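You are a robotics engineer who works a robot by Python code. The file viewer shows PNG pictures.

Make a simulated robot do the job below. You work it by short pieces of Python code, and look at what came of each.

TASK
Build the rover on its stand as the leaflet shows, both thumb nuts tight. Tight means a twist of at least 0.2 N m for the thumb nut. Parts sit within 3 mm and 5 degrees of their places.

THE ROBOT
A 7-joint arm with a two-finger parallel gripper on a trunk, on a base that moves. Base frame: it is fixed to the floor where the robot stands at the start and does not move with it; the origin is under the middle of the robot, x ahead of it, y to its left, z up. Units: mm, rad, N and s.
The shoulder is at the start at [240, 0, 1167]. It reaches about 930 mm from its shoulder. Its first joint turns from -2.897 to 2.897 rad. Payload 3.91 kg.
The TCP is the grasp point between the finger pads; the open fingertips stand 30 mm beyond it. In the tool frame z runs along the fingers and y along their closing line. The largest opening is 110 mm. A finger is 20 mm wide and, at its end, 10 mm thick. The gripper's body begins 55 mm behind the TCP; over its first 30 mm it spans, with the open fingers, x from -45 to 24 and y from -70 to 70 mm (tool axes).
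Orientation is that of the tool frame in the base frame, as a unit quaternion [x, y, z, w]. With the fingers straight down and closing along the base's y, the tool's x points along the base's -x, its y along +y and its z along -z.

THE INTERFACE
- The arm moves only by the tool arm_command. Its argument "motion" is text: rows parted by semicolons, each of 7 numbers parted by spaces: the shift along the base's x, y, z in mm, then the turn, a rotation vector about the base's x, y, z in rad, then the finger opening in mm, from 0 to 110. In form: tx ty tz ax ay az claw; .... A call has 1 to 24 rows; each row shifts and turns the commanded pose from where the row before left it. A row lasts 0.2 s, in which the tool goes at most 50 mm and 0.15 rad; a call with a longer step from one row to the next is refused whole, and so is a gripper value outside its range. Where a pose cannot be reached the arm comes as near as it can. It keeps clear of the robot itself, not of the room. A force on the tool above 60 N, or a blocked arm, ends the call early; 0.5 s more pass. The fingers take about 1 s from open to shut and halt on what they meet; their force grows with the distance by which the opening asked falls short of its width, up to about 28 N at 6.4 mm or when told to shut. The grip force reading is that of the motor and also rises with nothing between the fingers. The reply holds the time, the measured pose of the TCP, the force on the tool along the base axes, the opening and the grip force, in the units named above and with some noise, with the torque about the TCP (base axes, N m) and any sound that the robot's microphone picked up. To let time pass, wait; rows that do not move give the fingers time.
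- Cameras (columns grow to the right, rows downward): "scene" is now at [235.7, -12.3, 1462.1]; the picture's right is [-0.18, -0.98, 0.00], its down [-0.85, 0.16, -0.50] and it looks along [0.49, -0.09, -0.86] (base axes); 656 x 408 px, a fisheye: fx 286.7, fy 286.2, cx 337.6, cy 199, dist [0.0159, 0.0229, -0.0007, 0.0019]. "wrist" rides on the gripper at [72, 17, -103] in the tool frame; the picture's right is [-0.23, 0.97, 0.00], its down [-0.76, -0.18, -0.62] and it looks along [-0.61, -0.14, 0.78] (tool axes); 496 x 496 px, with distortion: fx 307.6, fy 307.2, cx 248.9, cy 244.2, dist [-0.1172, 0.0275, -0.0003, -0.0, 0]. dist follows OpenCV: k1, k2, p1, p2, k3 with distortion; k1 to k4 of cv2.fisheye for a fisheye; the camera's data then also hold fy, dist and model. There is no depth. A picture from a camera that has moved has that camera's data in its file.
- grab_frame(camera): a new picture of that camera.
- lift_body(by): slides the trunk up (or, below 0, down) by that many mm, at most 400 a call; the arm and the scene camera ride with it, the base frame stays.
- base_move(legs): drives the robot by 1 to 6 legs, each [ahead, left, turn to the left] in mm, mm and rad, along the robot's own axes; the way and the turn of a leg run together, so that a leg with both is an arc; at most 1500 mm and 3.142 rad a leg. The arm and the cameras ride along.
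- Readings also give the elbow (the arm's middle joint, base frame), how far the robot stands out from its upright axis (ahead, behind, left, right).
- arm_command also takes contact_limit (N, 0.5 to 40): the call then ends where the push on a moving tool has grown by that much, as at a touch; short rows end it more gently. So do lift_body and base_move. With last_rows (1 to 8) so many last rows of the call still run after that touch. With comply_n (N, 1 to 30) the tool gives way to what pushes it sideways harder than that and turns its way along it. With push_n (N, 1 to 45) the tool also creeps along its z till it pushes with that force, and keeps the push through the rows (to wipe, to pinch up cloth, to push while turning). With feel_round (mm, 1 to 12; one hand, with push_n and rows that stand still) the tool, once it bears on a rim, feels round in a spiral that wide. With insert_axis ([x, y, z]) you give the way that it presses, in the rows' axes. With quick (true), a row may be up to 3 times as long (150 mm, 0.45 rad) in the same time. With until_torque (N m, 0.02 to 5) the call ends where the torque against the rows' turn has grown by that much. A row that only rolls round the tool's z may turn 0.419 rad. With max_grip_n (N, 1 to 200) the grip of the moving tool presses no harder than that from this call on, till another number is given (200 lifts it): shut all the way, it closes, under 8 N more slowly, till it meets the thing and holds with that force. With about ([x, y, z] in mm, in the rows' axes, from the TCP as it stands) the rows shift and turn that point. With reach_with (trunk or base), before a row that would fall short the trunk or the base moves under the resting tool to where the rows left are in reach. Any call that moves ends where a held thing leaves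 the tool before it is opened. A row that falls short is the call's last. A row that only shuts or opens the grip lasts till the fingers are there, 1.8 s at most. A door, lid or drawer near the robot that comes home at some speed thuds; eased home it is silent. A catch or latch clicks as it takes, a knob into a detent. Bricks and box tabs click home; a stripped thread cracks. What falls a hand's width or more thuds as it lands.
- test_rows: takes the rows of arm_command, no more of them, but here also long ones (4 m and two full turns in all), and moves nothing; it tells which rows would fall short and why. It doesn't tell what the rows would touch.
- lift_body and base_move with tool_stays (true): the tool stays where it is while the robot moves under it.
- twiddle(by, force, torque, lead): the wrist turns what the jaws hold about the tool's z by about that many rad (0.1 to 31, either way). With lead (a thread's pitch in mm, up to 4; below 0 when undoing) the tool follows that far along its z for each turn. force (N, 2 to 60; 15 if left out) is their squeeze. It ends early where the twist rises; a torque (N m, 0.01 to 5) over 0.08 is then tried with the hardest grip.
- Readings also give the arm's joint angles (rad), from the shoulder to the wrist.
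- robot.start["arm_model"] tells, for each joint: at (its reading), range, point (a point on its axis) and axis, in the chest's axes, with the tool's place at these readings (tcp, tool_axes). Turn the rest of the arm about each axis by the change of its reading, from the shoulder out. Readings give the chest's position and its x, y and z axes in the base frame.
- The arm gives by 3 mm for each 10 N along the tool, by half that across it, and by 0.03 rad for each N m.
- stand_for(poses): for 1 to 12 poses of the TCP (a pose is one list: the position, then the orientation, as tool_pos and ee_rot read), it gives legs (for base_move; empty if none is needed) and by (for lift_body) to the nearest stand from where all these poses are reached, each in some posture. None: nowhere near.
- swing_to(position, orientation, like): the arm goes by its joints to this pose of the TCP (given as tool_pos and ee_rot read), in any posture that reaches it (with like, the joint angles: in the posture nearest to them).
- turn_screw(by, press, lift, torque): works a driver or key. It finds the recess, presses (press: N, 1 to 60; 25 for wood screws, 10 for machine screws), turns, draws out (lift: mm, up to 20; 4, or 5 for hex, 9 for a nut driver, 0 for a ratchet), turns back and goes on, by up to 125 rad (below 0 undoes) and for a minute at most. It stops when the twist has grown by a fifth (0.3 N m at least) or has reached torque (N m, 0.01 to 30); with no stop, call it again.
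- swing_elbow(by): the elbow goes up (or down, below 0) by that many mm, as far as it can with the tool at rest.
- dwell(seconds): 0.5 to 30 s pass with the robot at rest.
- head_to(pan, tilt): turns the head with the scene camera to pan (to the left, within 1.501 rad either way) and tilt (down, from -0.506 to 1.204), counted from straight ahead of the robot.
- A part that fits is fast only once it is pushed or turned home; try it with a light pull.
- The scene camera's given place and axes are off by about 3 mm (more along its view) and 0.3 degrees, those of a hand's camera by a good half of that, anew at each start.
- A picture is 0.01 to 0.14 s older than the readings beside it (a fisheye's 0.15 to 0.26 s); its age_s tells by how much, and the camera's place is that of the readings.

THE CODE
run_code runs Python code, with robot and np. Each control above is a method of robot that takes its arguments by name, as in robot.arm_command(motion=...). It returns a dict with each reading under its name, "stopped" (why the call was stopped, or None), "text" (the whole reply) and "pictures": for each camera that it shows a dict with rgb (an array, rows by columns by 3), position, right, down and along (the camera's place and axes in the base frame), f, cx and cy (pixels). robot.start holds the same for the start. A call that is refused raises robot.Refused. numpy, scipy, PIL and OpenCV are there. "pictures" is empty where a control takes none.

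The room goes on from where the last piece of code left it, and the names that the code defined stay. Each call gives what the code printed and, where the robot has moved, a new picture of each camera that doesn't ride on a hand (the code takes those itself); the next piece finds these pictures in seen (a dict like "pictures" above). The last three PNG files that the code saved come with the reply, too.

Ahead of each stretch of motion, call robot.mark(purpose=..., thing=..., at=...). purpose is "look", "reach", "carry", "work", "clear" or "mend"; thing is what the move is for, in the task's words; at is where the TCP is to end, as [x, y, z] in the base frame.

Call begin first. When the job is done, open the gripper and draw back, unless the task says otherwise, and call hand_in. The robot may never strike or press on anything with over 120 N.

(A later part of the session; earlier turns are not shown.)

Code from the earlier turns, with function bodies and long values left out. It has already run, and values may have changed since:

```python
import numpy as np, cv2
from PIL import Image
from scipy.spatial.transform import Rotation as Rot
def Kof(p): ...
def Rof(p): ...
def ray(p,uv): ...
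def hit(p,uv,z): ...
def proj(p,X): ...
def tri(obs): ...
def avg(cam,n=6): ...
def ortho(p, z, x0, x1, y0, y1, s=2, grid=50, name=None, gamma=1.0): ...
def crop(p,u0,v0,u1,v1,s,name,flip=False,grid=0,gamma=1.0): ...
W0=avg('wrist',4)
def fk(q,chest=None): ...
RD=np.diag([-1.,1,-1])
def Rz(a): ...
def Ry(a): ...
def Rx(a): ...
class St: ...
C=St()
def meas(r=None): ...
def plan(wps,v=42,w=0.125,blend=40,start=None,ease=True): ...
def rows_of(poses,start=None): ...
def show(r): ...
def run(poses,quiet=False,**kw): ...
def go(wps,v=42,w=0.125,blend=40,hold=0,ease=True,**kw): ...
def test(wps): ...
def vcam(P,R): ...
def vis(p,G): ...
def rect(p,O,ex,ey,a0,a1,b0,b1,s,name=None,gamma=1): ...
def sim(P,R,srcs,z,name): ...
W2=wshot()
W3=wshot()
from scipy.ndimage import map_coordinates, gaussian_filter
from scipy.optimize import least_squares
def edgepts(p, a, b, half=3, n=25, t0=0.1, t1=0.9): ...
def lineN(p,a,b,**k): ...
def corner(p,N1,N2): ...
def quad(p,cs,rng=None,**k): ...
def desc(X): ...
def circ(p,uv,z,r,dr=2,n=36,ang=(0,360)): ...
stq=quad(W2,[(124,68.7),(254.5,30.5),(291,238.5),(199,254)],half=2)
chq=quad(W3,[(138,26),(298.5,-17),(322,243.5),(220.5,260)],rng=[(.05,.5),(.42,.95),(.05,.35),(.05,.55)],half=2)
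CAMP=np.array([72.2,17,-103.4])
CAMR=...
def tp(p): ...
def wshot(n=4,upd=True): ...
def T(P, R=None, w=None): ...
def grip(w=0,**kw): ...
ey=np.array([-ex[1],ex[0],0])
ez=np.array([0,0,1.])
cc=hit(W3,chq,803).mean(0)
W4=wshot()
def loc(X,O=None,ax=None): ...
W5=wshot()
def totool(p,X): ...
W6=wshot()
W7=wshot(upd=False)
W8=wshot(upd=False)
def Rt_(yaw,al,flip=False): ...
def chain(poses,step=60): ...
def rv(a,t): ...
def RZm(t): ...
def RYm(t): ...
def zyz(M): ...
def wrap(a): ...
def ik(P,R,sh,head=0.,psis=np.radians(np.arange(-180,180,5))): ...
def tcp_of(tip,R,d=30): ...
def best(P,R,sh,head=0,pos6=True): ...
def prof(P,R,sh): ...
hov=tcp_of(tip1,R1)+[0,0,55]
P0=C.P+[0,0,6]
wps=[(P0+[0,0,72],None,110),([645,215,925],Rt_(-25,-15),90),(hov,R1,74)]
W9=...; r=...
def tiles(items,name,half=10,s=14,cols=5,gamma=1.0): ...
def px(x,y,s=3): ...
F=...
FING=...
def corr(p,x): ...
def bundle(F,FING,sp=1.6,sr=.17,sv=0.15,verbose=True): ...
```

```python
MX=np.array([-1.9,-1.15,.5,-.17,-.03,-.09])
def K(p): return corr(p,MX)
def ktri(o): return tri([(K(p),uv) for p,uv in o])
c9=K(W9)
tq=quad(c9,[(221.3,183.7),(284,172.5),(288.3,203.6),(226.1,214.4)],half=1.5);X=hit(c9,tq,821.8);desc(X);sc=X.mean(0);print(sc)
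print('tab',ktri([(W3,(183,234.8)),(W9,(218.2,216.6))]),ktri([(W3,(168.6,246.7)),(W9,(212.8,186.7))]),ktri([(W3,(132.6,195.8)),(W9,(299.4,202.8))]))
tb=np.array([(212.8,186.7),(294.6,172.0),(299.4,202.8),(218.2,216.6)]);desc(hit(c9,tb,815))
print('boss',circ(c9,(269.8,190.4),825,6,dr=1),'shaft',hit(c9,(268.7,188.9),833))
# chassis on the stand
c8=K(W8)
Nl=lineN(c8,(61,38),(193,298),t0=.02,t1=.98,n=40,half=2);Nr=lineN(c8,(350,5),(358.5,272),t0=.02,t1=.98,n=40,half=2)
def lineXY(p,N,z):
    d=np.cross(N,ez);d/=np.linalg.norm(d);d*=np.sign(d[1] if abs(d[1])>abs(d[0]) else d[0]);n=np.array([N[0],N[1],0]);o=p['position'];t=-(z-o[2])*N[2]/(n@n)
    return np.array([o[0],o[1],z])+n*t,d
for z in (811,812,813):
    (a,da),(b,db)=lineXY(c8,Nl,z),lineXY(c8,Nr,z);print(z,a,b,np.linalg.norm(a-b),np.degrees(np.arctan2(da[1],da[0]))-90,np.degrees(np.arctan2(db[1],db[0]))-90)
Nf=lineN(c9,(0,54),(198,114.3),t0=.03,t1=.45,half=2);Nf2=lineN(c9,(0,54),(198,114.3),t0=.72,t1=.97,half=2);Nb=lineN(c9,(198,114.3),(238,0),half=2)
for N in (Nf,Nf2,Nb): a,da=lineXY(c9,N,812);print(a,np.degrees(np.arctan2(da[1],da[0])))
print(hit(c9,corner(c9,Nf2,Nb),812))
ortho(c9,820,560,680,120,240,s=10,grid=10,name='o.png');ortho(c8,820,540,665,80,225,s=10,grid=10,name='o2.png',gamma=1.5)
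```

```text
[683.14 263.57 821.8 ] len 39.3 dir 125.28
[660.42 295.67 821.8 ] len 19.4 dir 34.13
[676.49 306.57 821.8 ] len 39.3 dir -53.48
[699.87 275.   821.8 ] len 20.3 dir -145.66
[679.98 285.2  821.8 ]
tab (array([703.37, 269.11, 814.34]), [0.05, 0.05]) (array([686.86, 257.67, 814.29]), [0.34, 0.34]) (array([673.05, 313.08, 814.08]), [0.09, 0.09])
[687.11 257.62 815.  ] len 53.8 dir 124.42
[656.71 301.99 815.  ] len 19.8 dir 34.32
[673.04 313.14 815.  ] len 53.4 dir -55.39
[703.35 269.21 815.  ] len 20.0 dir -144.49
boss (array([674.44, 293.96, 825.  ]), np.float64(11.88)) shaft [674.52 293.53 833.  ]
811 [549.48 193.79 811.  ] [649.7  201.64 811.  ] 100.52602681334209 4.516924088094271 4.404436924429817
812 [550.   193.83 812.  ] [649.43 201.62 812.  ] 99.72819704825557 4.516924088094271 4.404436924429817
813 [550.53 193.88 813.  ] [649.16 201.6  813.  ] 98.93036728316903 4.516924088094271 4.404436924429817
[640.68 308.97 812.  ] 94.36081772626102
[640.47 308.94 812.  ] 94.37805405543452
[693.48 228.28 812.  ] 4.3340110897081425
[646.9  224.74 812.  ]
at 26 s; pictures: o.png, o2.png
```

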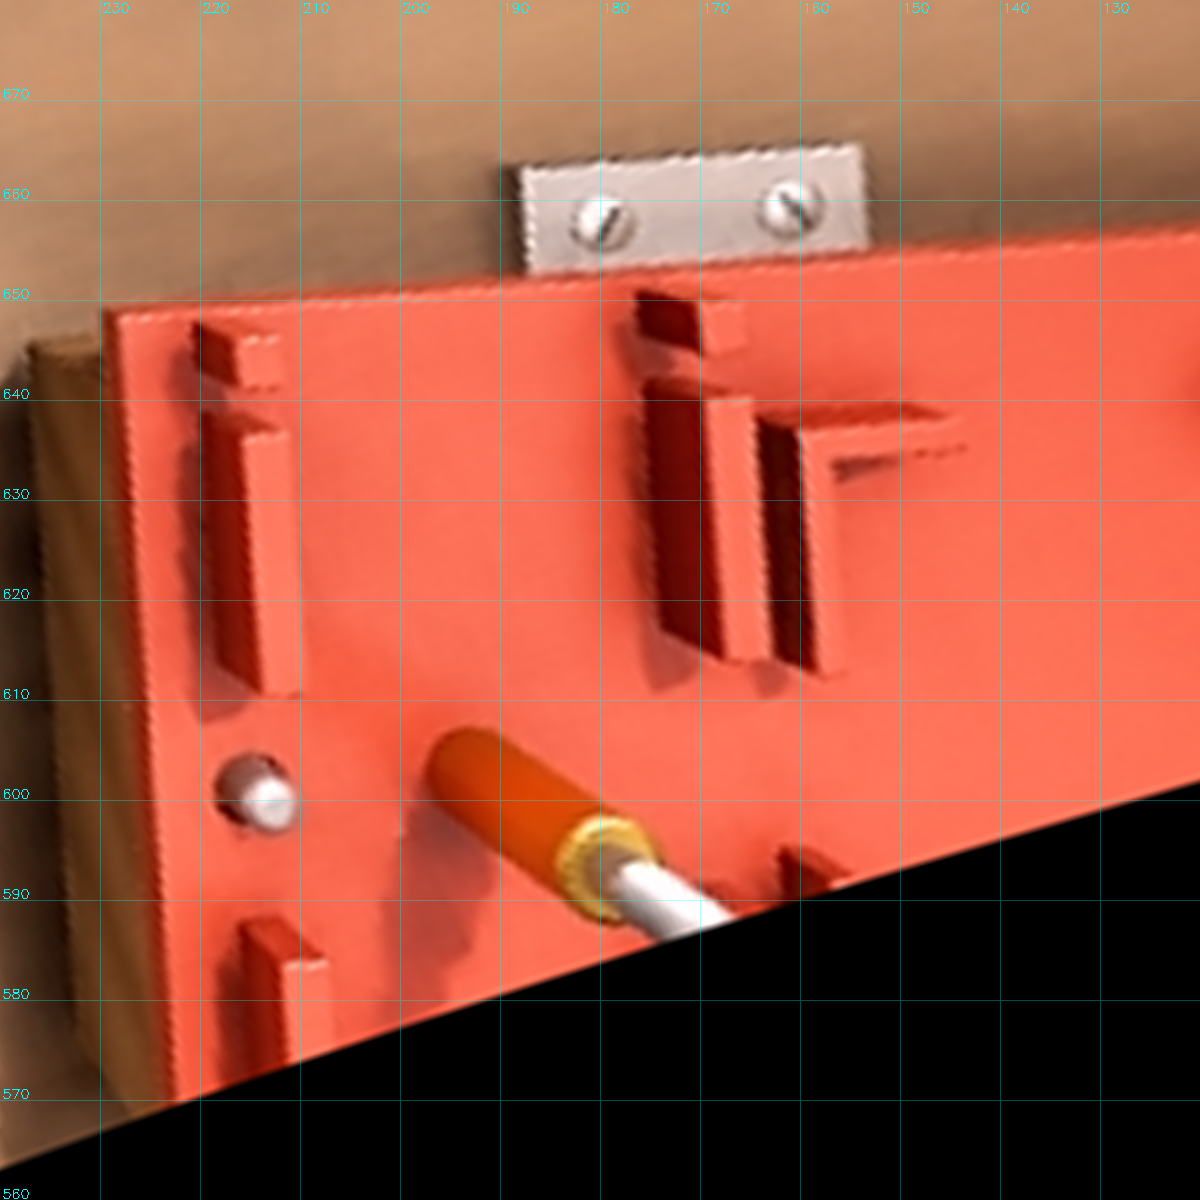

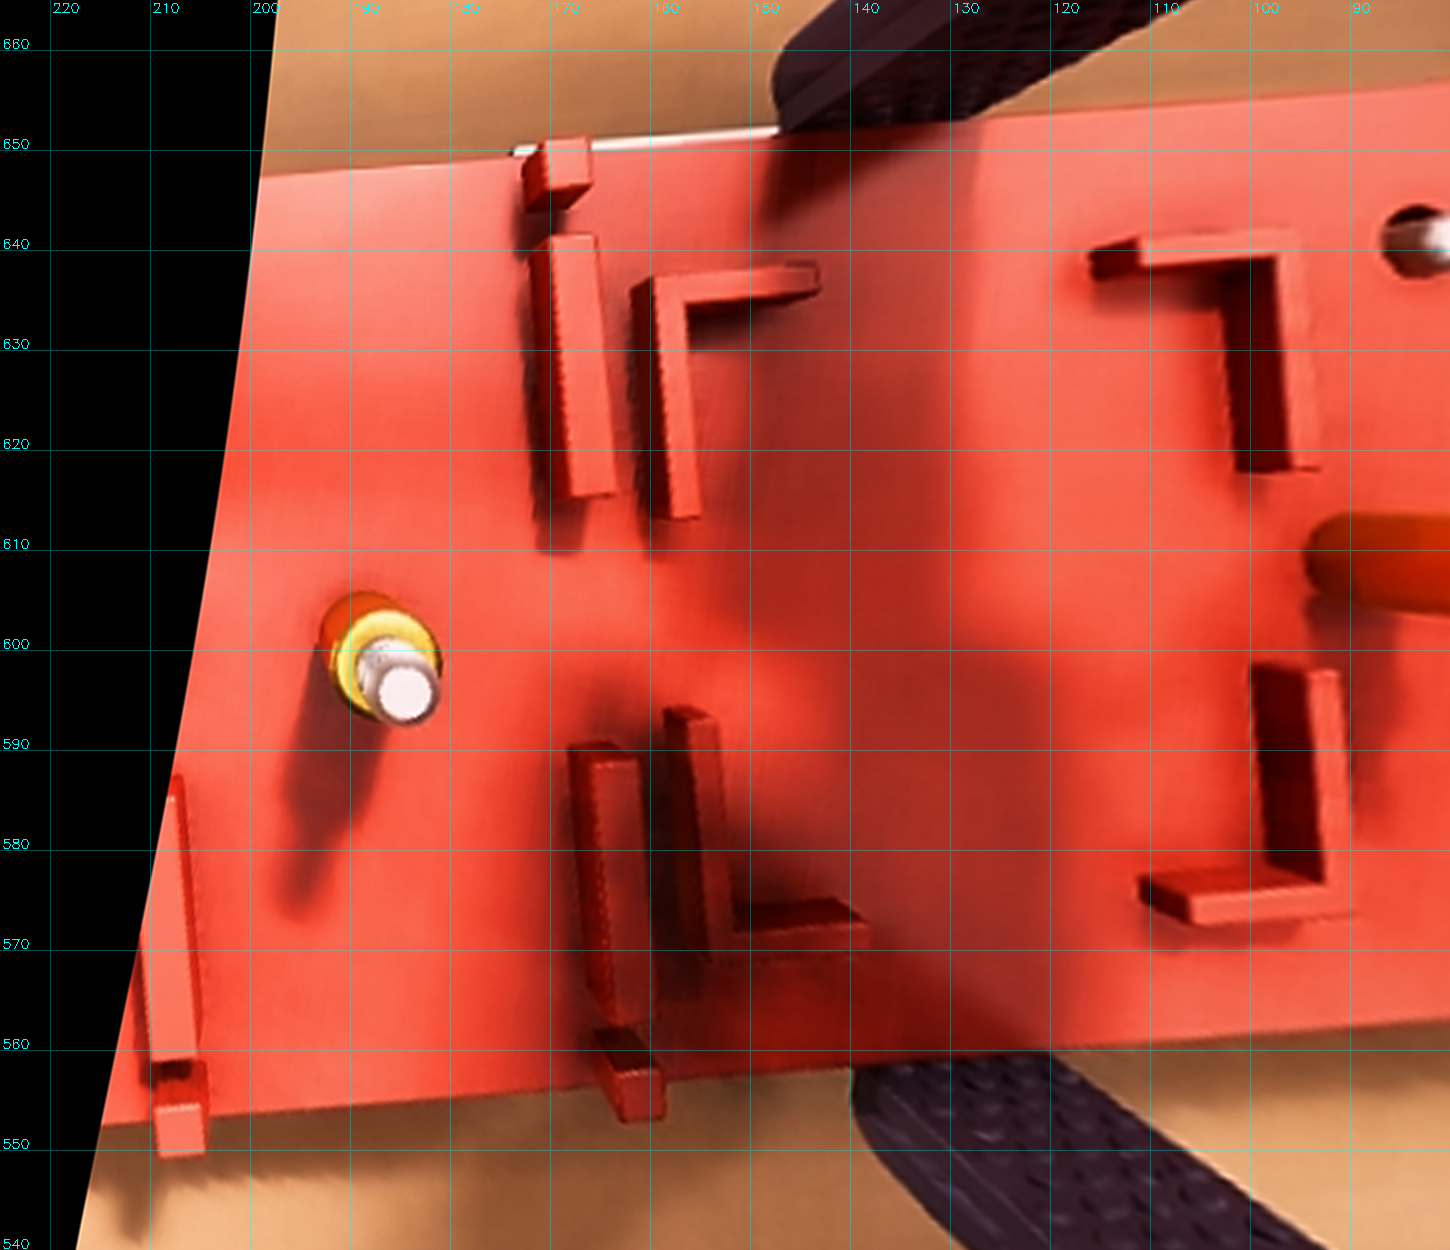

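```python
def box(x0,x1,y0,y1,z0,z1): return np.array([[min(x0,x1),min(y0,y1),min(z0,z1)],[max(x0,x1),max(y0,y1),max(z0,z1)]],float)
def box_edges(b):
    E=[]
    for ax in range(3):
        o=[k for k in range(3) if k!=ax]
        for i in (0,1):
            for j in (0,1):
                p=np.zeros((2,3));p[:,ax]=b[:,ax];p[:,o[0]]=b[i,o[0]];p[:,o[1]]=b[j,o[1]];E.append(p)
    return E
def occl(o,X,boxes,eps=.15):
    d=X-o;d=np.where(abs(d)<1e-9,1e-9,d);h=np.zeros(len(X),bool)
    for b in boxes:
        t0=(b[0]+eps-o)/d;t1=(b[1]-eps-o)/d;tn=np.minimum(t0,t1).max(1);tf=np.maximum(t0,t1).min(1);h|=(tn<tf)&(tn<1)&(tf>0)
    return h
def finger_boxes(w):
    h=w/2+.6
    return [box(-11,11,h,h+10,-60,27.5),box(-11,11,-h,-h-10,-60,27.5),box(-11,11,h,h+16,-60,5),box(-11,11,-h,-h-16,-60,5)]
BM=np.ones((496,496),np.uint8);cv2.fillPoly(BM,[np.array([(0,330),(20,316),(496,250),(496,496),(0,496)])],0)
def samples(model,step=2.):
    Ps=[];Ds=[]
    for b in model['boxes']:
        for e_ in box_edges(b):
            L=np.linalg.norm(e_[1]-e_[0])
            if L<2.4: continue
            n=max(1,int((L-2)/step));t=(1+(np.arange(n)+.5)*(L-2)/n)/L;X=e_[0]+t[:,None]*(e_[1]-e_[0]);d=(e_[1]-e_[0])/L
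            # drop edges that lie in a flat joint of two boxes
            o=[np.eye(3)[k] for k in range(3) if abs(d[k])<.5];ins=[]
            for s1,s2 in ((1,1),(1,-1),(-1,-1),(-1,1)):
                Y=X+.1*(s1*o[0]+s2*o[1]);ins.append(np.any([((Y>bb[0])&(Y<bb[1])).all(1) for bb in model['boxes']],0))
            keep=np.sum(ins,0)%2==1
            Ps+=list(X[keep]);Ds+=[d]*int(keep.sum())
    for c,ax,r in model.get('circles',[]):
        ax=np.array(ax,float);u=np.cross(ax,[.3,.5,.81]);u/=np.linalg.norm(u);v=np.cross(ax,u)
        for a in np.linspace(0,2*np.pi,max(10,int(2*np.pi*r/step*1.3)),endpoint=False):
            Ps.append(np.array(c)+r*(u*np.cos(a)+v*np.sin(a)));Ds.append(-u*np.sin(a)+v*np.cos(a))
    return np.array(Ps),np.array(Ds)
def visible(p,model,O,R,others=()):
    if 'S' not in model: model['S']=samples(model)
    X,D=model['S'];Xw=O+X@R.T;u=proj(p,Xw).reshape(-1,2);ok=(u>4).all(1)&(u[:,0]<p['rgb'].shape[1]-5)&(u[:,1]<p['rgb'].shape[0]-5)
    ok&=~occl((p['position']-O)@R,X,model['boxes']+model.get('hide',[]))
    if 'Pt' in p:
        ui=np.clip(np.round(u).astype(int),0,495);ok&=BM[ui[:,1],ui[:,0]]>0
        ok&=~occl((p['position']-p['Pt'])@p['Rt'],(Xw-p['Pt'])@p['Rt'],finger_boxes(p['w']),eps=0)
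    for m,Oo,Ro in others: ok&=~occl((p['position']-Oo)@Ro,(Xw-Oo)@Ro,m['boxes']+m.get('hide',[]),eps=-.3)
    return X[ok],D[ok]
def search(p,Xw,Dw,half,gam=.6):
    u=proj(p,Xw).reshape(-1,2);t=proj(p,Xw+.5*Dw).reshape(-1,2)-u;t/=np.linalg.norm(t,axis=1)[:,None]+1e-9;n=np.c_[-t[:,1],t[:,0]]
    s=np.arange(-half-1,half+1.01,.25);im=255*(p['rgb']/255.)**gam;pr=0
    for o in (-1,0,1):
        q=u[:,None]+o*t[:,None]+s[None,:,None]*n[:,None];pr=pr+np.array([map_coordinates(im[...,k],[q[...,1],q[...,0]],order=1,mode='nearest') for k in range(3)])/3
    g=np.linalg.norm(pr[...,4:]-pr[...,:-4],axis=0);ss=s[2:-2];i=np.argmax(g*np.exp(-.5*(ss/(1.2*half))**2),1);gm=g[np.arange(len(i)),i]
    m=(abs(ss[None]-ss[i][:,None])<=1);wt=np.clip(g-.55*gm[:,None],0,None)*m+1e-12;off=(wt*ss).sum(1)/wt.sum(1)
    return u+off[:,None]*n,n,np.clip((gm-5)/15,0,1)*(abs(ss[i])<half+.3)
def fit(views,model,O,R,sig=(5,5,5,3,3,3),halves=(4,3,2,1.5),others=(),verbose=True,frames=None):
    # sig: prior widths (mm, deg) along / about the frame's axes; frames: per view (P,R) that the object rides on
    O0=np.array(O,float);R0=R.copy();x=np.zeros(6);sig=np.array(sig,float)
    def pose(x,i):
        O,R=O0+x[:3],Rot.from_rotvec(np.radians(x[3:])).as_matrix()@R0
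        if frames and i is not None: return frames[i][0]+frames[i][1]@O,frames[i][1]@R
        return O,R
    for half in halves:
        dat=[]
        for i,p in enumerate(views):
            O,R=pose(x,i);X,D=visible(p,model,O,R,others)
            if len(X): dat.append((i,p,X,*search(p,O+X@R.T,D@R.T,half)))
        def res(x):
            r=[]
            for i,p,X,q,n,w in dat:
                O,R=pose(x,i);r.append(((proj(p,O+X@R.T)-q)*n).sum(1)*w/.5)
            r=np.concatenate(r);r=np.sign(r)*np.sqrt(np.log1p(r*r))
            return np.r_[r,x/sig]
        f=least_squares(res,x,x_scale=np.minimum(sig,1));x=f.x
    if verbose:
        O,R=pose(x,None);print('fit',O,'shift',x,'sd',np.sqrt(np.diag(np.linalg.inv(f.jac.T@f.jac))),'n',len(f.fun)-6,'rms %.2f'%np.sqrt(np.mean(f.fun[:-6]**2)))
    return pose(x,None)
def overlay(p,objs,name,bb=None,s=3,gamma=.8,others=()):
    pts=[]
    for i,(m,O,R) in enumerate(objs):
        X,D=visible(p,m,O,R,[o for j,o in enumerate(objs) if j!=i]+list(others));pts.append(proj(p,O+X@R.T).reshape(-1,2))
    if bb is None:
        a=np.vstack(pts);bb=(max(0,int(a[:,0].min()-15)),max(0,int(a[:,1].min()-15)),min(p['rgb'].shape[1],int(a[:,0].max()+15)),min(p['rgb'].shape[0],int(a[:,1].max()+15)));s=max(2,min(10,int(min(1400/(bb[2]-bb[0]),950/(bb[3]-bb[1])))))
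    crop(p,*bb,s,name,gamma=gamma,grid=20);im=np.array(Image.open(name))
    for P_,col in zip(pts,[(0,255,0),(0,255,255),(255,255,0),(255,0,255)]*3):
        for u in P_: cv2.circle(im,(int(((u[0]-bb[0]+.5)*s-.5)*16),int(((u[1]-bb[1]+.5)*s-.5)*16)),20,col,-1,cv2.LINE_AA,4)
    Image.fromarray(im).save(name)
def chassis(wi=20.5,wo=25,x0=13,x1=39.3,p0=43.3,p1=48.3,ph=12,bx=31.8,by=29.8,bc=-95):
    B=[box(-50,50,-200,0,-4,0)]
    for s in (-1,1):
        for t in (-1,1):
            B+=[box(s*x0,s*x1,-32+t*wi,-32+t*wo,0,8),box(s*p0,s*p1,-32+t*wi,-32+t*wo,0,ph)]
            B+=[box(s*10,s*(bx+3),bc+t*by,bc+t*(by+3),0,8),box(s*bx,s*(bx+3),bc+t*by,bc+t*(by-13),0,8)]
    return dict(boxes=B,hide=[box(-5,5,-37,-27,0,43),box(-5,5,-141,-131,0,43),box(-11,11,-199,-185,0,10)])
CH=chassis();c3,c4=K(W3),K(W4)
for c,p in ((c3,W3),(c4,W4)):
    if 'Pt' not in p: p['Pt'],p['Rt']=tp(p)
c3,c4=K(W3),K(W4)
O,R=fit([c3,c4],CH,cc+100*ey+[0,-2.2,-.7],Rz(4.03));print(np.degrees(Rot.from_matrix(R).as_rotvec()))
O34,R34=O,R
overlay(c4,[(CH,O,R)],'a.png')
```

```text
fit [762.19 427.22 804.3 ] shift [-0.44 -0.98  2.    0.95 -0.13  0.06] sd [0.05 0.02 0.11 0.05 0.09 0.02] n 1366 rms 0.94
[ 0.95 -0.17  4.09]
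at 26 s; pictures: a.png
```

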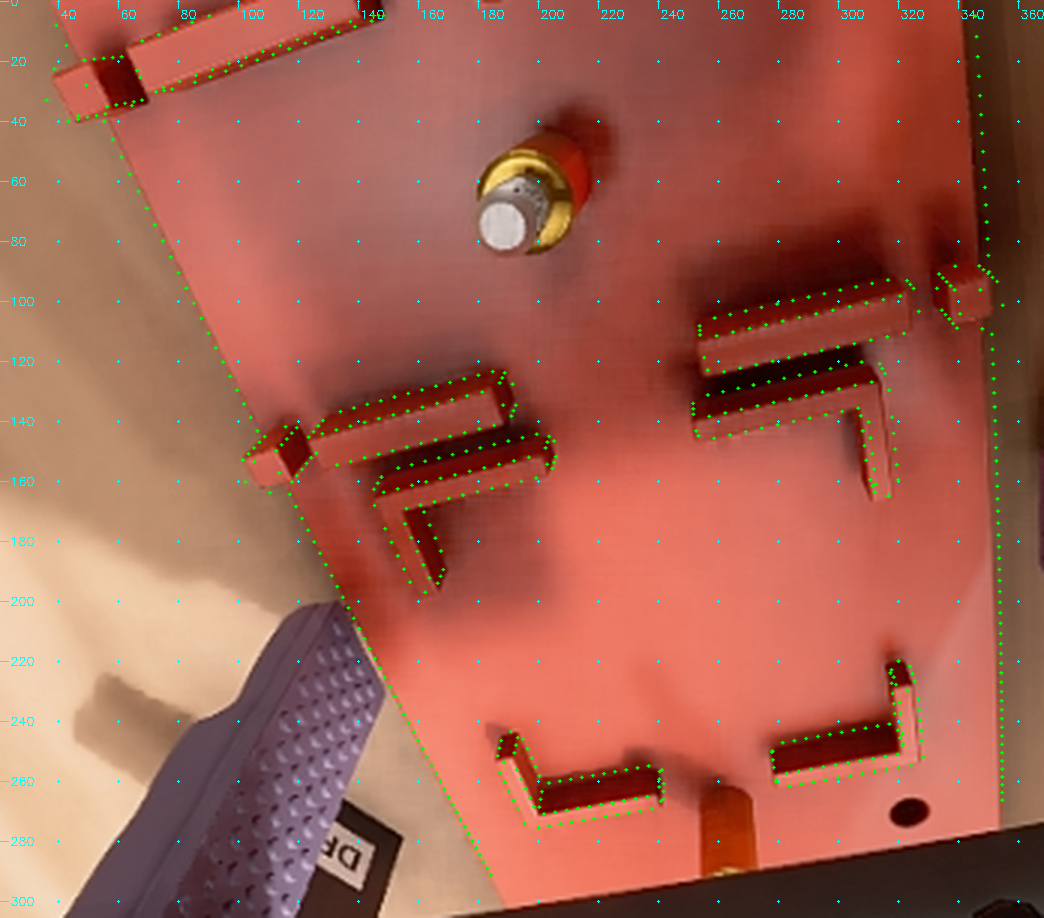

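```python
def samples2(model,step=2.):
    out=[]
    for bi,b in enumerate(model['boxes']):
        for ei,e_ in enumerate(box_edges(b)):
            L=np.linalg.norm(e_[1]-e_[0])
            if L<2.4: continue
            n=max(1,int((L-2)/step));t=(1+(np.arange(n)+.5)*(L-2)/n)/L;X=e_[0]+t[:,None]*(e_[1]-e_[0]);d=(e_[1]-e_[0])/L
            o=[np.eye(3)[k] for k in range(3) if abs(d[k])<.5];ins=[]
            for s1,s2 in ((1,1),(1,-1),(-1,-1),(-1,1)):
                Y=X+.1*(s1*o[0]+s2*o[1]);ins.append(np.any([((Y>bb[0])&(Y<bb[1])).all(1) for bb in model['boxes']],0))
            keep=np.sum(ins,0)%2==1
            out+=[(bi*12+ei,tt) for tt in t[keep]]
    return np.array([o[0] for o in out]),np.array([o[1] for o in out])
def pts2(model,idx,t):
    E=np.array([e_ for b in model['boxes'] for e_ in box_edges(b)])[idx];d=E[:,1]-E[:,0]
    return E[:,0]+t[:,None]*d,d/np.linalg.norm(d,axis=1)[:,None]
def fitdims(groups,mk,par,psig,halves=(3,2,1.5,1.2)):
    # groups: list of (views,O,R,sig)
    names=list(par);p0=np.array([par[k] for k in names],float);ng=len(groups);x=np.zeros(6*ng+len(p0));sig=np.r_[np.ravel([g[3] for g in groups]),np.ones(len(p0))*psig]
    def pose(x,j): return np.array(groups[j][1])+x[6*j:6*j+3],Rot.from_rotvec(np.radians(x[6*j+3:6*j+6])).as_matrix()@groups[j][2]
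    for half in halves:
        m=mk(**dict(zip(names,p0+x[6*ng:])));idx,t=samples2(m);X,D=pts2(m,idx,t);pc=p0+x[6*ng:]
        J=np.array([(pts2(mk(**dict(zip(names,pc+.01*np.eye(len(p0))[k]))),idx,t)[0]-X)/.01 for k in range(len(p0))]);dat=[]
        for j,g in enumerate(groups):
            O,R=pose(x,j)
            for p in g[0]:
                m['S']=(X,np.c_[np.arange(len(X)),D]);_,Dv=visible(p,m,O,R);ii=Dv[:,0].astype(int)
                dat.append((j,p,ii,*search(p,O+X[ii]@R.T,D[ii]@R.T,half)))
        def res(x):
            r=[];Xn=X+np.tensordot(p0+x[6*ng:]-pc,J,1)
            for j,p,ii,q,n,w in dat:
                O,R=pose(x,j);r.append(((proj(p,O+Xn[ii]@R.T)-q)*n).sum(1)*w/.5)
            r=np.concatenate(r);return np.r_[np.sign(r)*np.sqrt(np.log1p(r*r)),x/sig]
        f=least_squares(res,x,x_scale=np.minimum(sig,1));x=f.x
    par=dict(zip(names,np.round(p0+x[6*ng:],2).tolist()));print(par,'rms %.2f'%np.sqrt(np.mean(f.fun**2)))
    for j in range(ng): print(pose(x,j)[0],np.degrees(Rot.from_matrix(pose(x,j)[1]).as_rotvec()))
    return par,[pose(x,j) for j in range(ng)]
def chassis(W=50,L=200,sc=-32,wi=20.5,wo=25,x0=13,x1=39.3,p0=43.3,p1=48.3,ph=12,wh=8,bx=31.8,by=29.8,bc=-95,bh=8,bt=3,b0=10,b1=17):
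    B=[box(-W,W,-L,0,-4,0)]
    for s in (-1,1):
        for t in (-1,1):
            B+=[box(s*x0,s*x1,sc+t*wi,sc+t*wo,0,wh),box(s*p0,s*p1,sc+t*wi,sc+t*wo,0,ph)]
            B+=[box(s*b0,s*(bx+bt),bc+t*by,bc+t*(by+bt),0,bh),box(s*bx,s*(bx+bt),bc+t*by,bc+t*b1,0,bh)]
    return dict(boxes=B,hide=[box(-5,5,-37,-27,0,43),box(-5,5,-141,-131,0,43),box(-11,11,-199,-185,0,10)])
par=dict(W=50,L=200,sc=-33,wi=20.5,wo=25,x0=13,x1=39.3,p0=43.3,p1=48.3,ph=12,wh=8,bx=31.8,by=29.8,bc=-96,bh=8,bt=3,b0=10,b1=17)
lv=(3,3,3,.01,.01,1)
cpar,ps_=fitdims([([c3,c4],cc+100*ey+[0,-2.2,-.7],Rz(4.03),lv),([c8],[597.9,220.6,812],Rz(4.4),lv),([c9],[597.05,220.4,812],Rz(4.4),lv)],chassis,par,1.5)
CH=chassis(**cpar);overlay(c4,[(CH,*ps_[0])],'a.png');overlay(c9,[(CH,*ps_[2])],'b.png')
```

```text
{'W': 49.6, 'L': 199.89, 'sc': -32.93, 'wi': 20.55, 'wo': 25.27, 'x0': 13.34, 'x1': 38.98, 'p0': 43.75, 'p1': 48.52, 'ph': 8.99, 'wh': 9.02, 'bx': 31.66, 'by': 29.73, 'bc': -96.72, 'bh': 6.99, 'bt': 2.95, 'b0': 10.2, 'b1': 16.22} rms 0.69
[761.53 428.12 802.35] [0.   0.   4.25]
[597.83 220.68 812.43] [-0.    0.    4.56]
[597.59 221.62 813.28] [-0.   0.   4.4]
at 26 s; pictures: a.png, b.png
```

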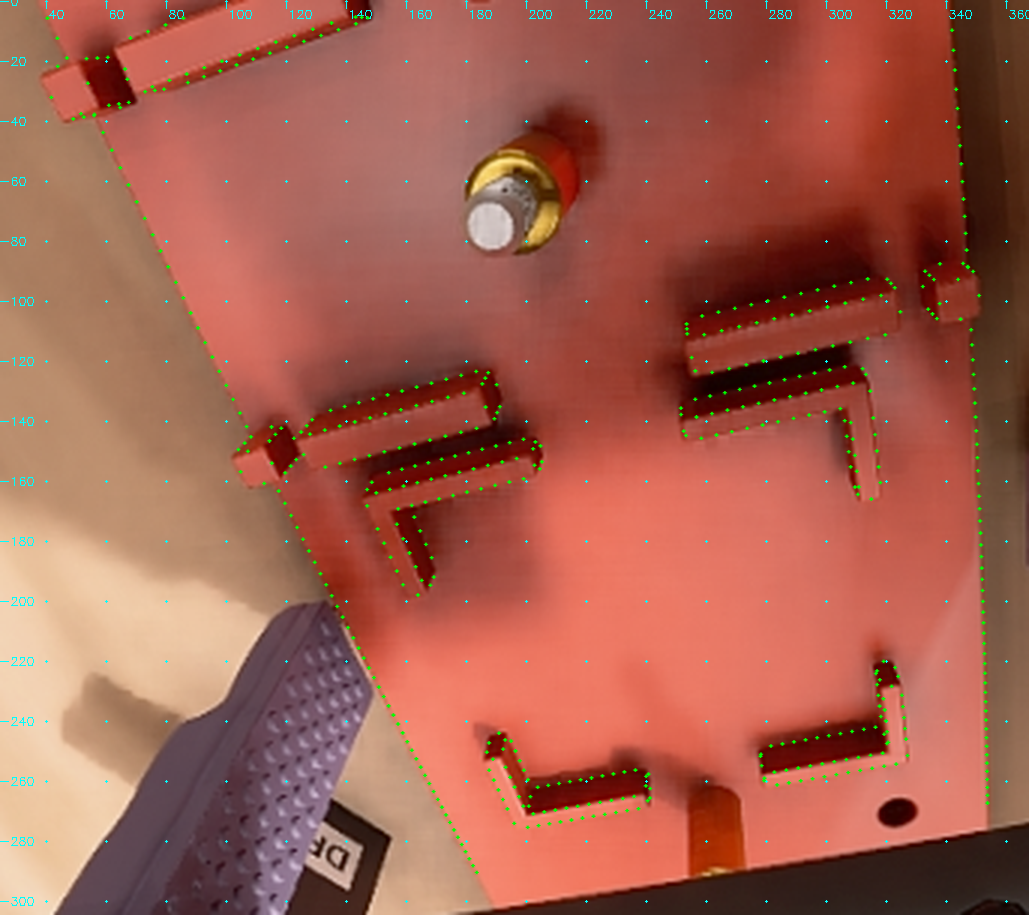

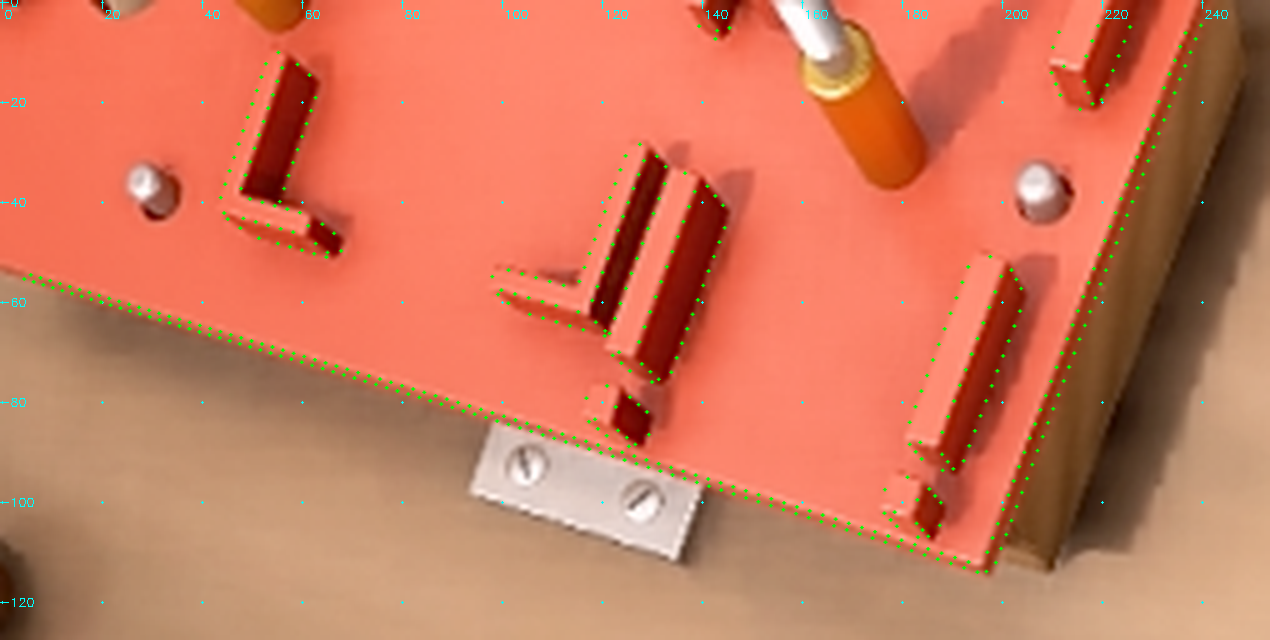

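```python
CO=np.array([597.7,221.1,812.6]);CR=Rz(4.45)
def servo(t=10,l=20,h=37,tl=27,t0=27,t1=29.5,tt=10):
    return dict(boxes=[box(-t,t,-l,l,0,h),box(-tt,tt,l,tl,t0,t1),box(-tt,tt,-l,-tl,t0,t1)],hide=[box(-5,5,5,15,h,h+3),box(-2.5,2.5,7.5,12.5,h,h+11)])
spar,ps_=fitdims([([c3,c9,c4],[680,285.3,784.7],Rz(34.7),(2,2,.5,.01,.01,2))],servo,dict(t=10,l=20,h=37,tl=27,t0=27,t1=29.5,tt=10),.7,halves=(2,1.5,1.2))
SV=servo();SO,SR=fit([c9],SV,*ps_[0],sig=(2,2,.01,.01,.01,1),halves=(2,1.5))
overlay(c9,[(SV,SO,SR)],'a.png',gamma=.6)
sy=np.degrees(Rot.from_matrix(SR).as_rotvec()[2]);R1=Rt_(sy,-35);g1=tcp_of(SO+SR@[3.2,0,22.3],R1,28);print(sy,g1)
robot.mark(purpose='reach',thing='first drive servo',at=g1.tolist())
r=go([T(g1+[0,0,25],R1,70),T(g1,R1,66)],v=25,hold=1)
W10=wshot();print(g1-W10['Pt'])
O,R=fit([K(W10)],SV,SO,SR,sig=(2,2,2,.01,.01,1),halves=(4,2,1.5))
overlay(K(W10),[(SV,O,R)],'b.png',bb=(130,100,380,280),s=5,gamma=.6)
```

```text
{'t': 9.88, 'l': 19.67, 'h': 36.54, 'tl': 26.79, 't0': 27.78, 't1': 29.59, 'tt': 10.17} rms 0.60
[679.78 285.14 784.36] [ 0.    0.   35.18]
fit [680.   284.93 784.36] shift [ 0.22 -0.21 -0.   -0.    0.   -0.37] sd [0.05 0.05 0.01 0.01 0.01 0.18] n 176 rms 0.67
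34.806712868542306 [695.82 295.93 829.6 ]
t 27.3 P [698.3 296.6 828. ] err [ 1.18 -0.23  0.06] rot err [ 0.05  0.41 -0.12] F [-0.7, 1.0, 0.3] T [-0.01, 0.0, 0.01] w 66.2 g 0.0 
  q [-0.157, 1.4, -1.817, 0.841, -1.297, 1.836, -2.742] elbow [583.2, 88.9, 1096.9] chest z 1168.9 stopped None
   ["joints allow a turn about the tool's z of: [5.934, -0.175]"]
true [698.6  296.17 826.74] true-cmd [ 1.48 -0.65 -1.21] [-0.18  0.34 -0.06] true-read [ 0.3  -0.43 -1.26]
[-2.78 -0.25  2.86]
fit [680.34 285.22 780.07] shift [ 0.34  0.29 -4.29  0.   -0.   -0.24] sd [0.05 0.05 0.27 0.01 0.01 0.13] n 141 rms 0.74
at 27 s; pictures: scene, a.png, b.png
```

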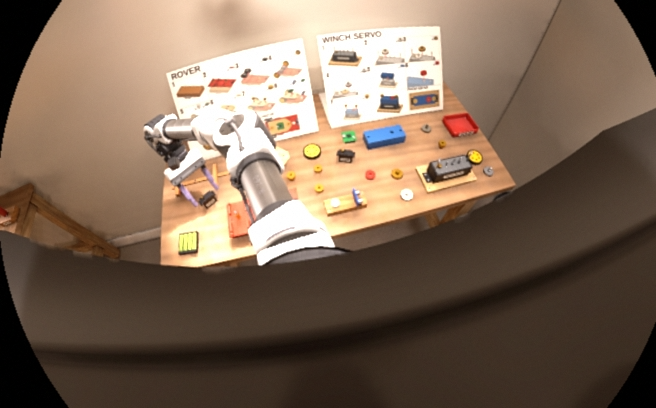

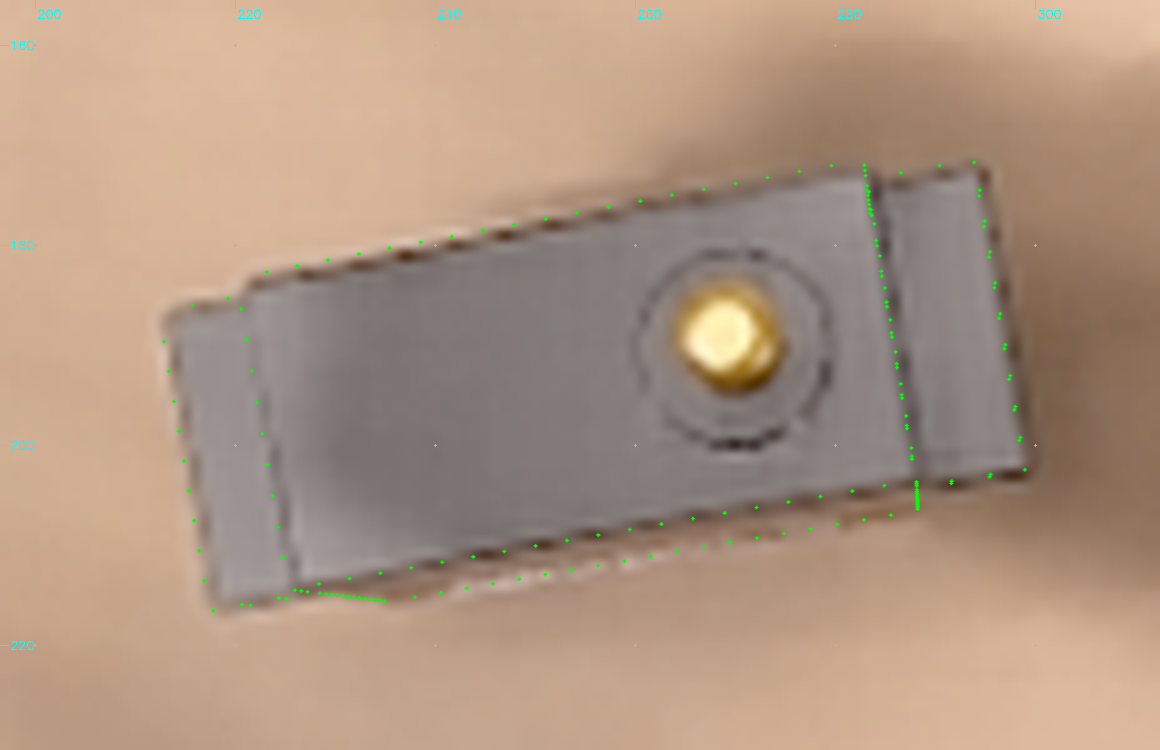

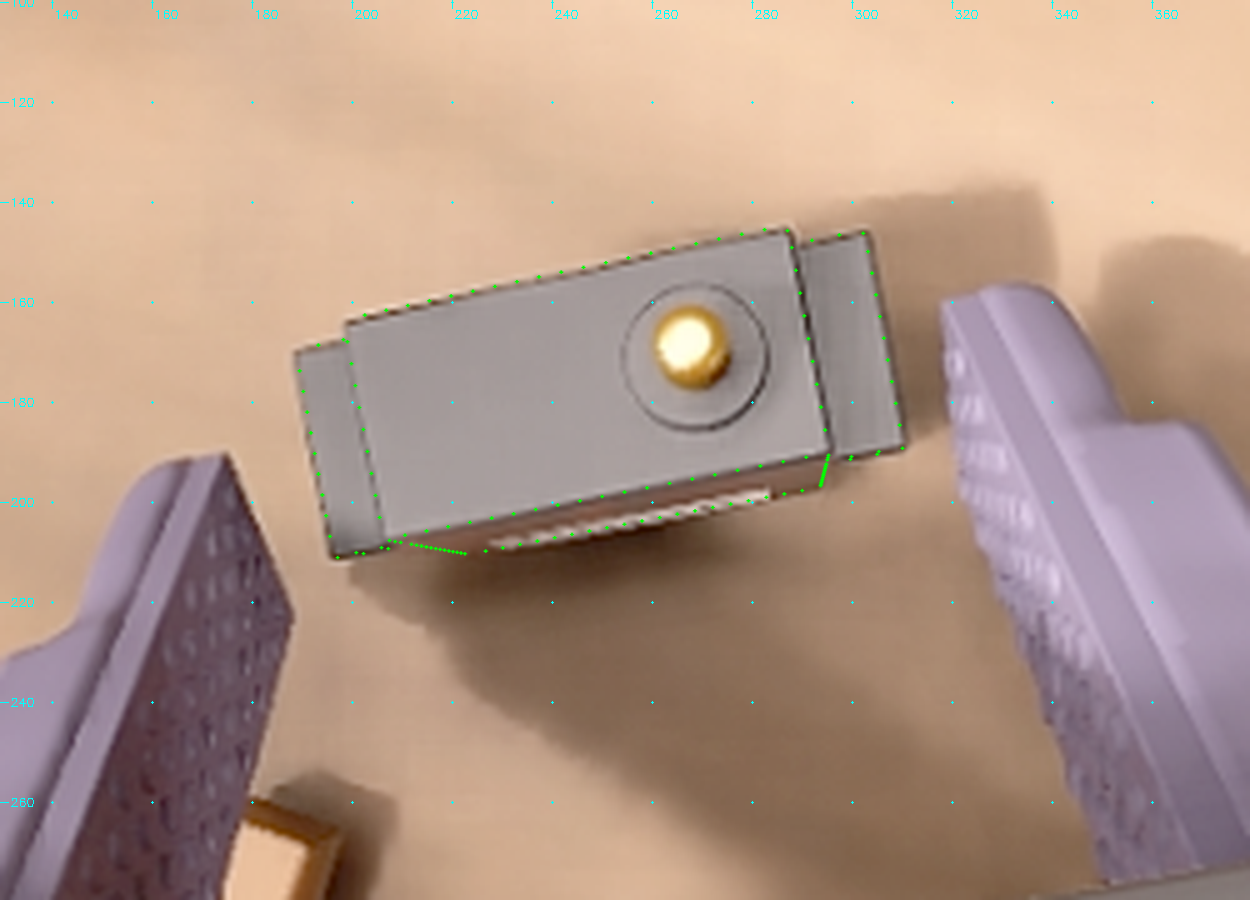

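```python
QS=[([0.663,1.316,-1.56,2.094,-1.787,1.707,-0.241],1166.1,W2),([0.005,1.414,-1.449,1.178,-1.761,1.625,-0.501],1169.4,W3),([0.023,1.286,-1.527,1.145,-1.847,1.496,-0.517],1166.2,W4),([0.024,1.286,-1.529,1.152,-1.847,1.496,-0.511],1166.3,W5),([0.799,1.243,-1.738,2.161,-1.934,1.618,-0.262],1168.7,W6),([0.799,1.234,-1.766,2.142,-1.955,1.597,-0.279],1168.8,W7),([-0.119,1.487,-1.785,0.949,-1.251,1.902,-2.683],1168.9,W9),([-0.157,1.4,-1.817,0.841,-1.297,1.836,-2.742],1168.9,W10)]
for q,cz,p in QS:
    Pf,Rf,_,_=fk(q,np.array([140.7,-.3,cz]));Pt,Rt=tp(p)
    print('fk-cmd',Pf-p['Pc'],'read-cmd',p['P']-p['Pc'],'cam-cmd',Pt-p['Pc'],'| read-fk',p['P']-Pf,'cam-fk',Pt-Pf)
print(C.last['text'])
def search(p,Xw,Dw,half,gam=.8,sg=.7):
    u=proj(p,Xw).reshape(-1,2);t=proj(p,Xw+.5*Dw).reshape(-1,2)-u;t/=np.linalg.norm(t,axis=1)[:,None]+1e-9;n=np.c_[-t[:,1],t[:,0]]
    s=np.arange(-half-1,half+1.01,.25);im=gaussian_filter(255*(p['rgb']/255.)**gam,(sg,sg,0));pr=0
    for o in (-1,0,1):
        q=u[:,None]+o*t[:,None]+s[None,:,None]*n[:,None];pr=pr+np.array([map_coordinates(im[...,k],[q[...,1],q[...,0]],order=1,mode='nearest') for k in range(3)])/3
    g=np.linalg.norm(pr[...,4:]-pr[...,:-4],axis=0);ss=s[2:-2];i=np.argmax(g*np.exp(-.5*(ss/(1.5*half))**2),1);gm=g[np.arange(len(i)),i]
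    m=(abs(ss[None]-ss[i][:,None])<=1);wt=np.clip(g-.7*gm[:,None],0,None)*m+1e-12;off=(wt*ss).sum(1)/wt.sum(1)
    return u+off[:,None]*n,n,np.clip((gm-4)/15,0,1)*(abs(ss[i])<half+.3)
for p in (W9,W10): fit([K(p)],SV,SO,SR,sig=(2,2,10,.01,.01,1),halves=(3,2,2))
fit([c3],SV,SO,SR,sig=(2,2,10,.01,.01,1),halves=(3,2,2));
spar,ps_=fitdims([([c3,c9,K(W10)],SO,SR,(2,2,2,.01,.01,2))],servo,dict(t=10,l=20,h=37,tl=27,t0=27,t1=29.5,tt=10),.7,halves=(2,2,2))
```

```text
fk-cmd [ 1.51  0.92 -0.18] read-cmd [0.9 0.7 0.2] cam-cmd [ 0.95  1.72 -0.21] | read-fk [-0.61 -0.22  0.38] cam-fk [-0.56  0.8  -0.03]
fk-cmd [ 0.5   0.35 -0.85] read-cmd [-0.2  0.4 -0.5] cam-cmd [0.39 0.4  0.22] | read-fk [-0.7   0.05  0.35] cam-fk [-0.11  0.05  1.07]
fk-cmd [ 2.49 -0.82  1.17] read-cmd [1.85 0.57 0.82] cam-cmd [ 1.89 -0.98  1.11] | read-fk [-0.63  1.39 -0.35] cam-fk [-0.6  -0.16 -0.06]
fk-cmd [ 1.83 -0.01  1.27] read-cmd [ 1.65 -0.83  0.92] cam-cmd [ 1.89 -1.17  1.07] | read-fk [-0.17 -0.82 -0.35] cam-fk [ 0.06 -1.17 -0.21]
fk-cmd [ 0.72 -0.38  1.12] read-cmd [ 0.15 -1.04  0.02] cam-cmd [ 0.57  0.12 -0.48] | read-fk [-0.57 -0.67 -1.1 ] cam-fk [-0.15  0.49 -1.59]
fk-cmd [0.72 0.51 2.44] read-cmd [ 0.53 -0.35  3.28] cam-cmd [ 2.11 -0.08  2.54] | read-fk [-0.19 -0.86  0.83] cam-fk [ 1.4  -0.59  0.1 ]
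fk-cmd [ 0.13 -0.27 -0.98] read-cmd [-0.35 -1.08 -0.07] cam-cmd [-1.3  -0.9   1.65] | read-fk [-0.48 -0.82  0.9 ] cam-fk [-1.43 -0.64  2.63]
fk-cmd [ 2.62 -0.69 -0.85] read-cmd [ 1.18 -0.23  0.06] cam-cmd [ 1.48 -0.65 -1.21] | read-fk [-1.44  0.46  0.91] cam-fk [-1.14  0.03 -0.36]
time: 27.3
tool_pos: [698.3, 296.6, 828.0]
ee_rot: [-0.287, 0.909, -0.087, -0.288]
contact_force: [-0.7, 1.0, 0.3]
ft_torque: [-0.01, 0.0, 0.01]
width: 66.2
grip_force: 0.0
joint angles: [-0.157, 1.4, -1.817, 0.841, -1.297, 1.836, -2.742]
elbow: [583.2, 88.9, 1096.9]
joints allow a turn about the tool's z of: [5.934, -0.175]
trunk travel left (down, up): [-682.0, 0.0]
robot x, y, heading: [0.7, -0.6, 0.002]
stands out: [855.0, 340.0, 423.0, 340.0]
chest position: [140.3, -0.1, 1168.9]
chest axes: [[1.0, 0.0, 0.0], [0.0, 1.0, 0.0], [0.0, 0.0, 1.0]]
head pan, tilt: [-0.185, 1.045]
fit [680.07 284.84 783.71] shift [ 0.06 -0.09 -0.65 -0.    0.    0.05] sd [0.06 0.06 0.41 0.01 0.01 0.21] n 178 rms 0.78
fit [680.52 285.17 780.91] shift [ 0.52  0.24 -3.45  0.   -0.   -0.13] sd [0.05 0.05 0.26 0.01 0.01 0.14] n 141 rms 0.80
fit [679.56 285.33 783.92] shift [-0.44  0.4  -0.44 -0.    0.    0.13] sd [0.26 0.38 0.61 0.01 0.01 0.33] n 116 rms 0.47
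{'t': 10.22, 'l': 19.33, 'h': 36.51, 'tl': 26.41, 't0': 27.44, 't1': 29.8, 'tt': 10.1} rms 0.80
[680.17 285.63 785.26] [ 0.   0.  34.5]
at 27 s; pictures: none, as the robot has not moved
```

```python
for q,cz,p in QS:
    p['Pf'],p['Rf'],_,_=fk(q,np.array([140.3,-.3,cz]));p['Pt'],p['Rt']=tp(p)
W0['Pt'],W0['Rt']=tp(W0);W0['P']=np.array(robot.start['tool_pos']);W0['R']=RD;W0['Pf'],W0['Rf'],_,_=fk(robot.start['joint angles'],np.array([140.3,-.3,1166.8]));W0['Pc']=W0['P'];W0['Rc']=RD
def mix(p,wt,wr=None):
    q=dict(p);wt=np.array(wt,float);wr=wt if wr is None else np.array(wr,float)
    P=(wt[0]*p['Pt']+wt[1]*p['P']+wt[2]*p['Pf']+wt[3]*p['Pc'])/wt.sum();R=Rot.from_matrix(np.array([p['Rt'],p['R'],p['Rf'],p['Rc']])).mean(weights=wr+1e-9).as_matrix()
    q['position']=P+R@CAMP;q['right'],q['down'],q['along']=(R@CAMR).T;q['Pt'],q['Rt']=P,R;return q
def match(pa,ua,pb,ub,h=7,z=None):
    a=cv2.getRectSubPix(pa['rgb'].astype(np.float32),(2*h+1,2*h+1),tuple(map(float,ua)))
    from scipy.optimize import minimize
    def f(u):
        b=cv2.getRectSubPix(pb['rgb'].astype(np.float32),(2*h+1,2*h+1),(float(u[0]),float(u[1])));A=a-a.mean((0,1));B=b-b.mean((0,1));return -np.sum(A*B)/np.sqrt(np.sum(A*A)*np.sum(B*B))
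    return minimize(f,ub,method='Nelder-Mead',options=dict(initial_simplex=np.array(ub)+[[0,0],[.7,0],[0,.7]],xatol=.01)).x
for ua,ub,z in [(px(1187,418),px(1194,420),785),(px(1220,487),px(1228,487),789),(px(465,835),px(473,838),785)]:
    u=match(W4,ua,W5,ub)
    print([hit(mix(W5,w),u,z)[:2]-hit(mix(W4,w),ua,z)[:2] for w in np.eye(4)])
F2=dict(F);F2['sv']=F['sv']+[(W10,(206.3,207.5))];F2['sv2']=F['sv2']+[(W10,(198.4,163.7))]
for w in [(1,0,0,0),(0,1,0,0),(0,0,1,0),(1,1,0,0),(1,1,1,0),(1,1,1,.5)]:
    vs={};G_={k:[(vs.setdefault(id(p),mix(p,w)),uv) for p,uv in v] for k,v in F2.items()};print(w,end=' ');bundle(G_,[],sv=.05,verbose=False)
```

```text
[array([ 0.23, -1.35]), array([ 0.21, -2.4 ]), array([-0.23, -0.18]), array([ 0.36, -0.96])]
[array([ 0.26, -0.6 ]), array([ 0.29, -1.66]), array([-0.15,  0.56]), array([ 0.43, -0.22])]
[array([-0.22, -0.49]), array([-0.1 , -1.91]), array([-0.51,  0.31]), array([ 0.15, -0.42])]
(1, 0, 0, 0) mount [-1.37 -1.3  -0.26 -0.25 -0.12 -0.04  0.   -0.  ] sd [0.66 0.39 1.28 0.08 0.1  0.06 3.   1.  ] cost 27.58948494570534
(0, 1, 0, 0) mount [-1.28 -0.6   0.36 -0.11  0.18 -0.21  0.   -0.  ] sd [0.71 0.36 1.29 0.07 0.11 0.06 3.   1.  ] cost 20.53203082809987
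(0, 0, 1, 0) mount [-1.14 -0.36  1.98  0.1   0.08 -0.22  0.    0.  ] sd [0.77 0.41 1.7  0.07 0.09 0.05 3.   1.  ] cost 12.682014777333405
(1, 1, 0, 0) mount [-1.42 -0.95  0.1  -0.18  0.05 -0.13  0.    0.  ] sd [0.61 0.37 1.25 0.07 0.08 0.06 3.   1.  ] cost 17.445548452974492
(1, 1, 1, 0) mount [-1.25 -0.69  0.57 -0.08  0.06 -0.17 -0.    0.  ] sd [0.6  0.35 1.29 0.07 0.08 0.05 3.   1.  ] cost 10.522399526178972
(1, 1, 1, 0.5) mount [-1.49 -0.78  0.69 -0.11  0.12 -0.15 -0.   -0.  ] sd [0.63 0.37 1.37 0.07 0.08 0.05 3.   1.  ] cost 11.93521368512545
at 27 s; pictures: none, as the robot has not moved
```

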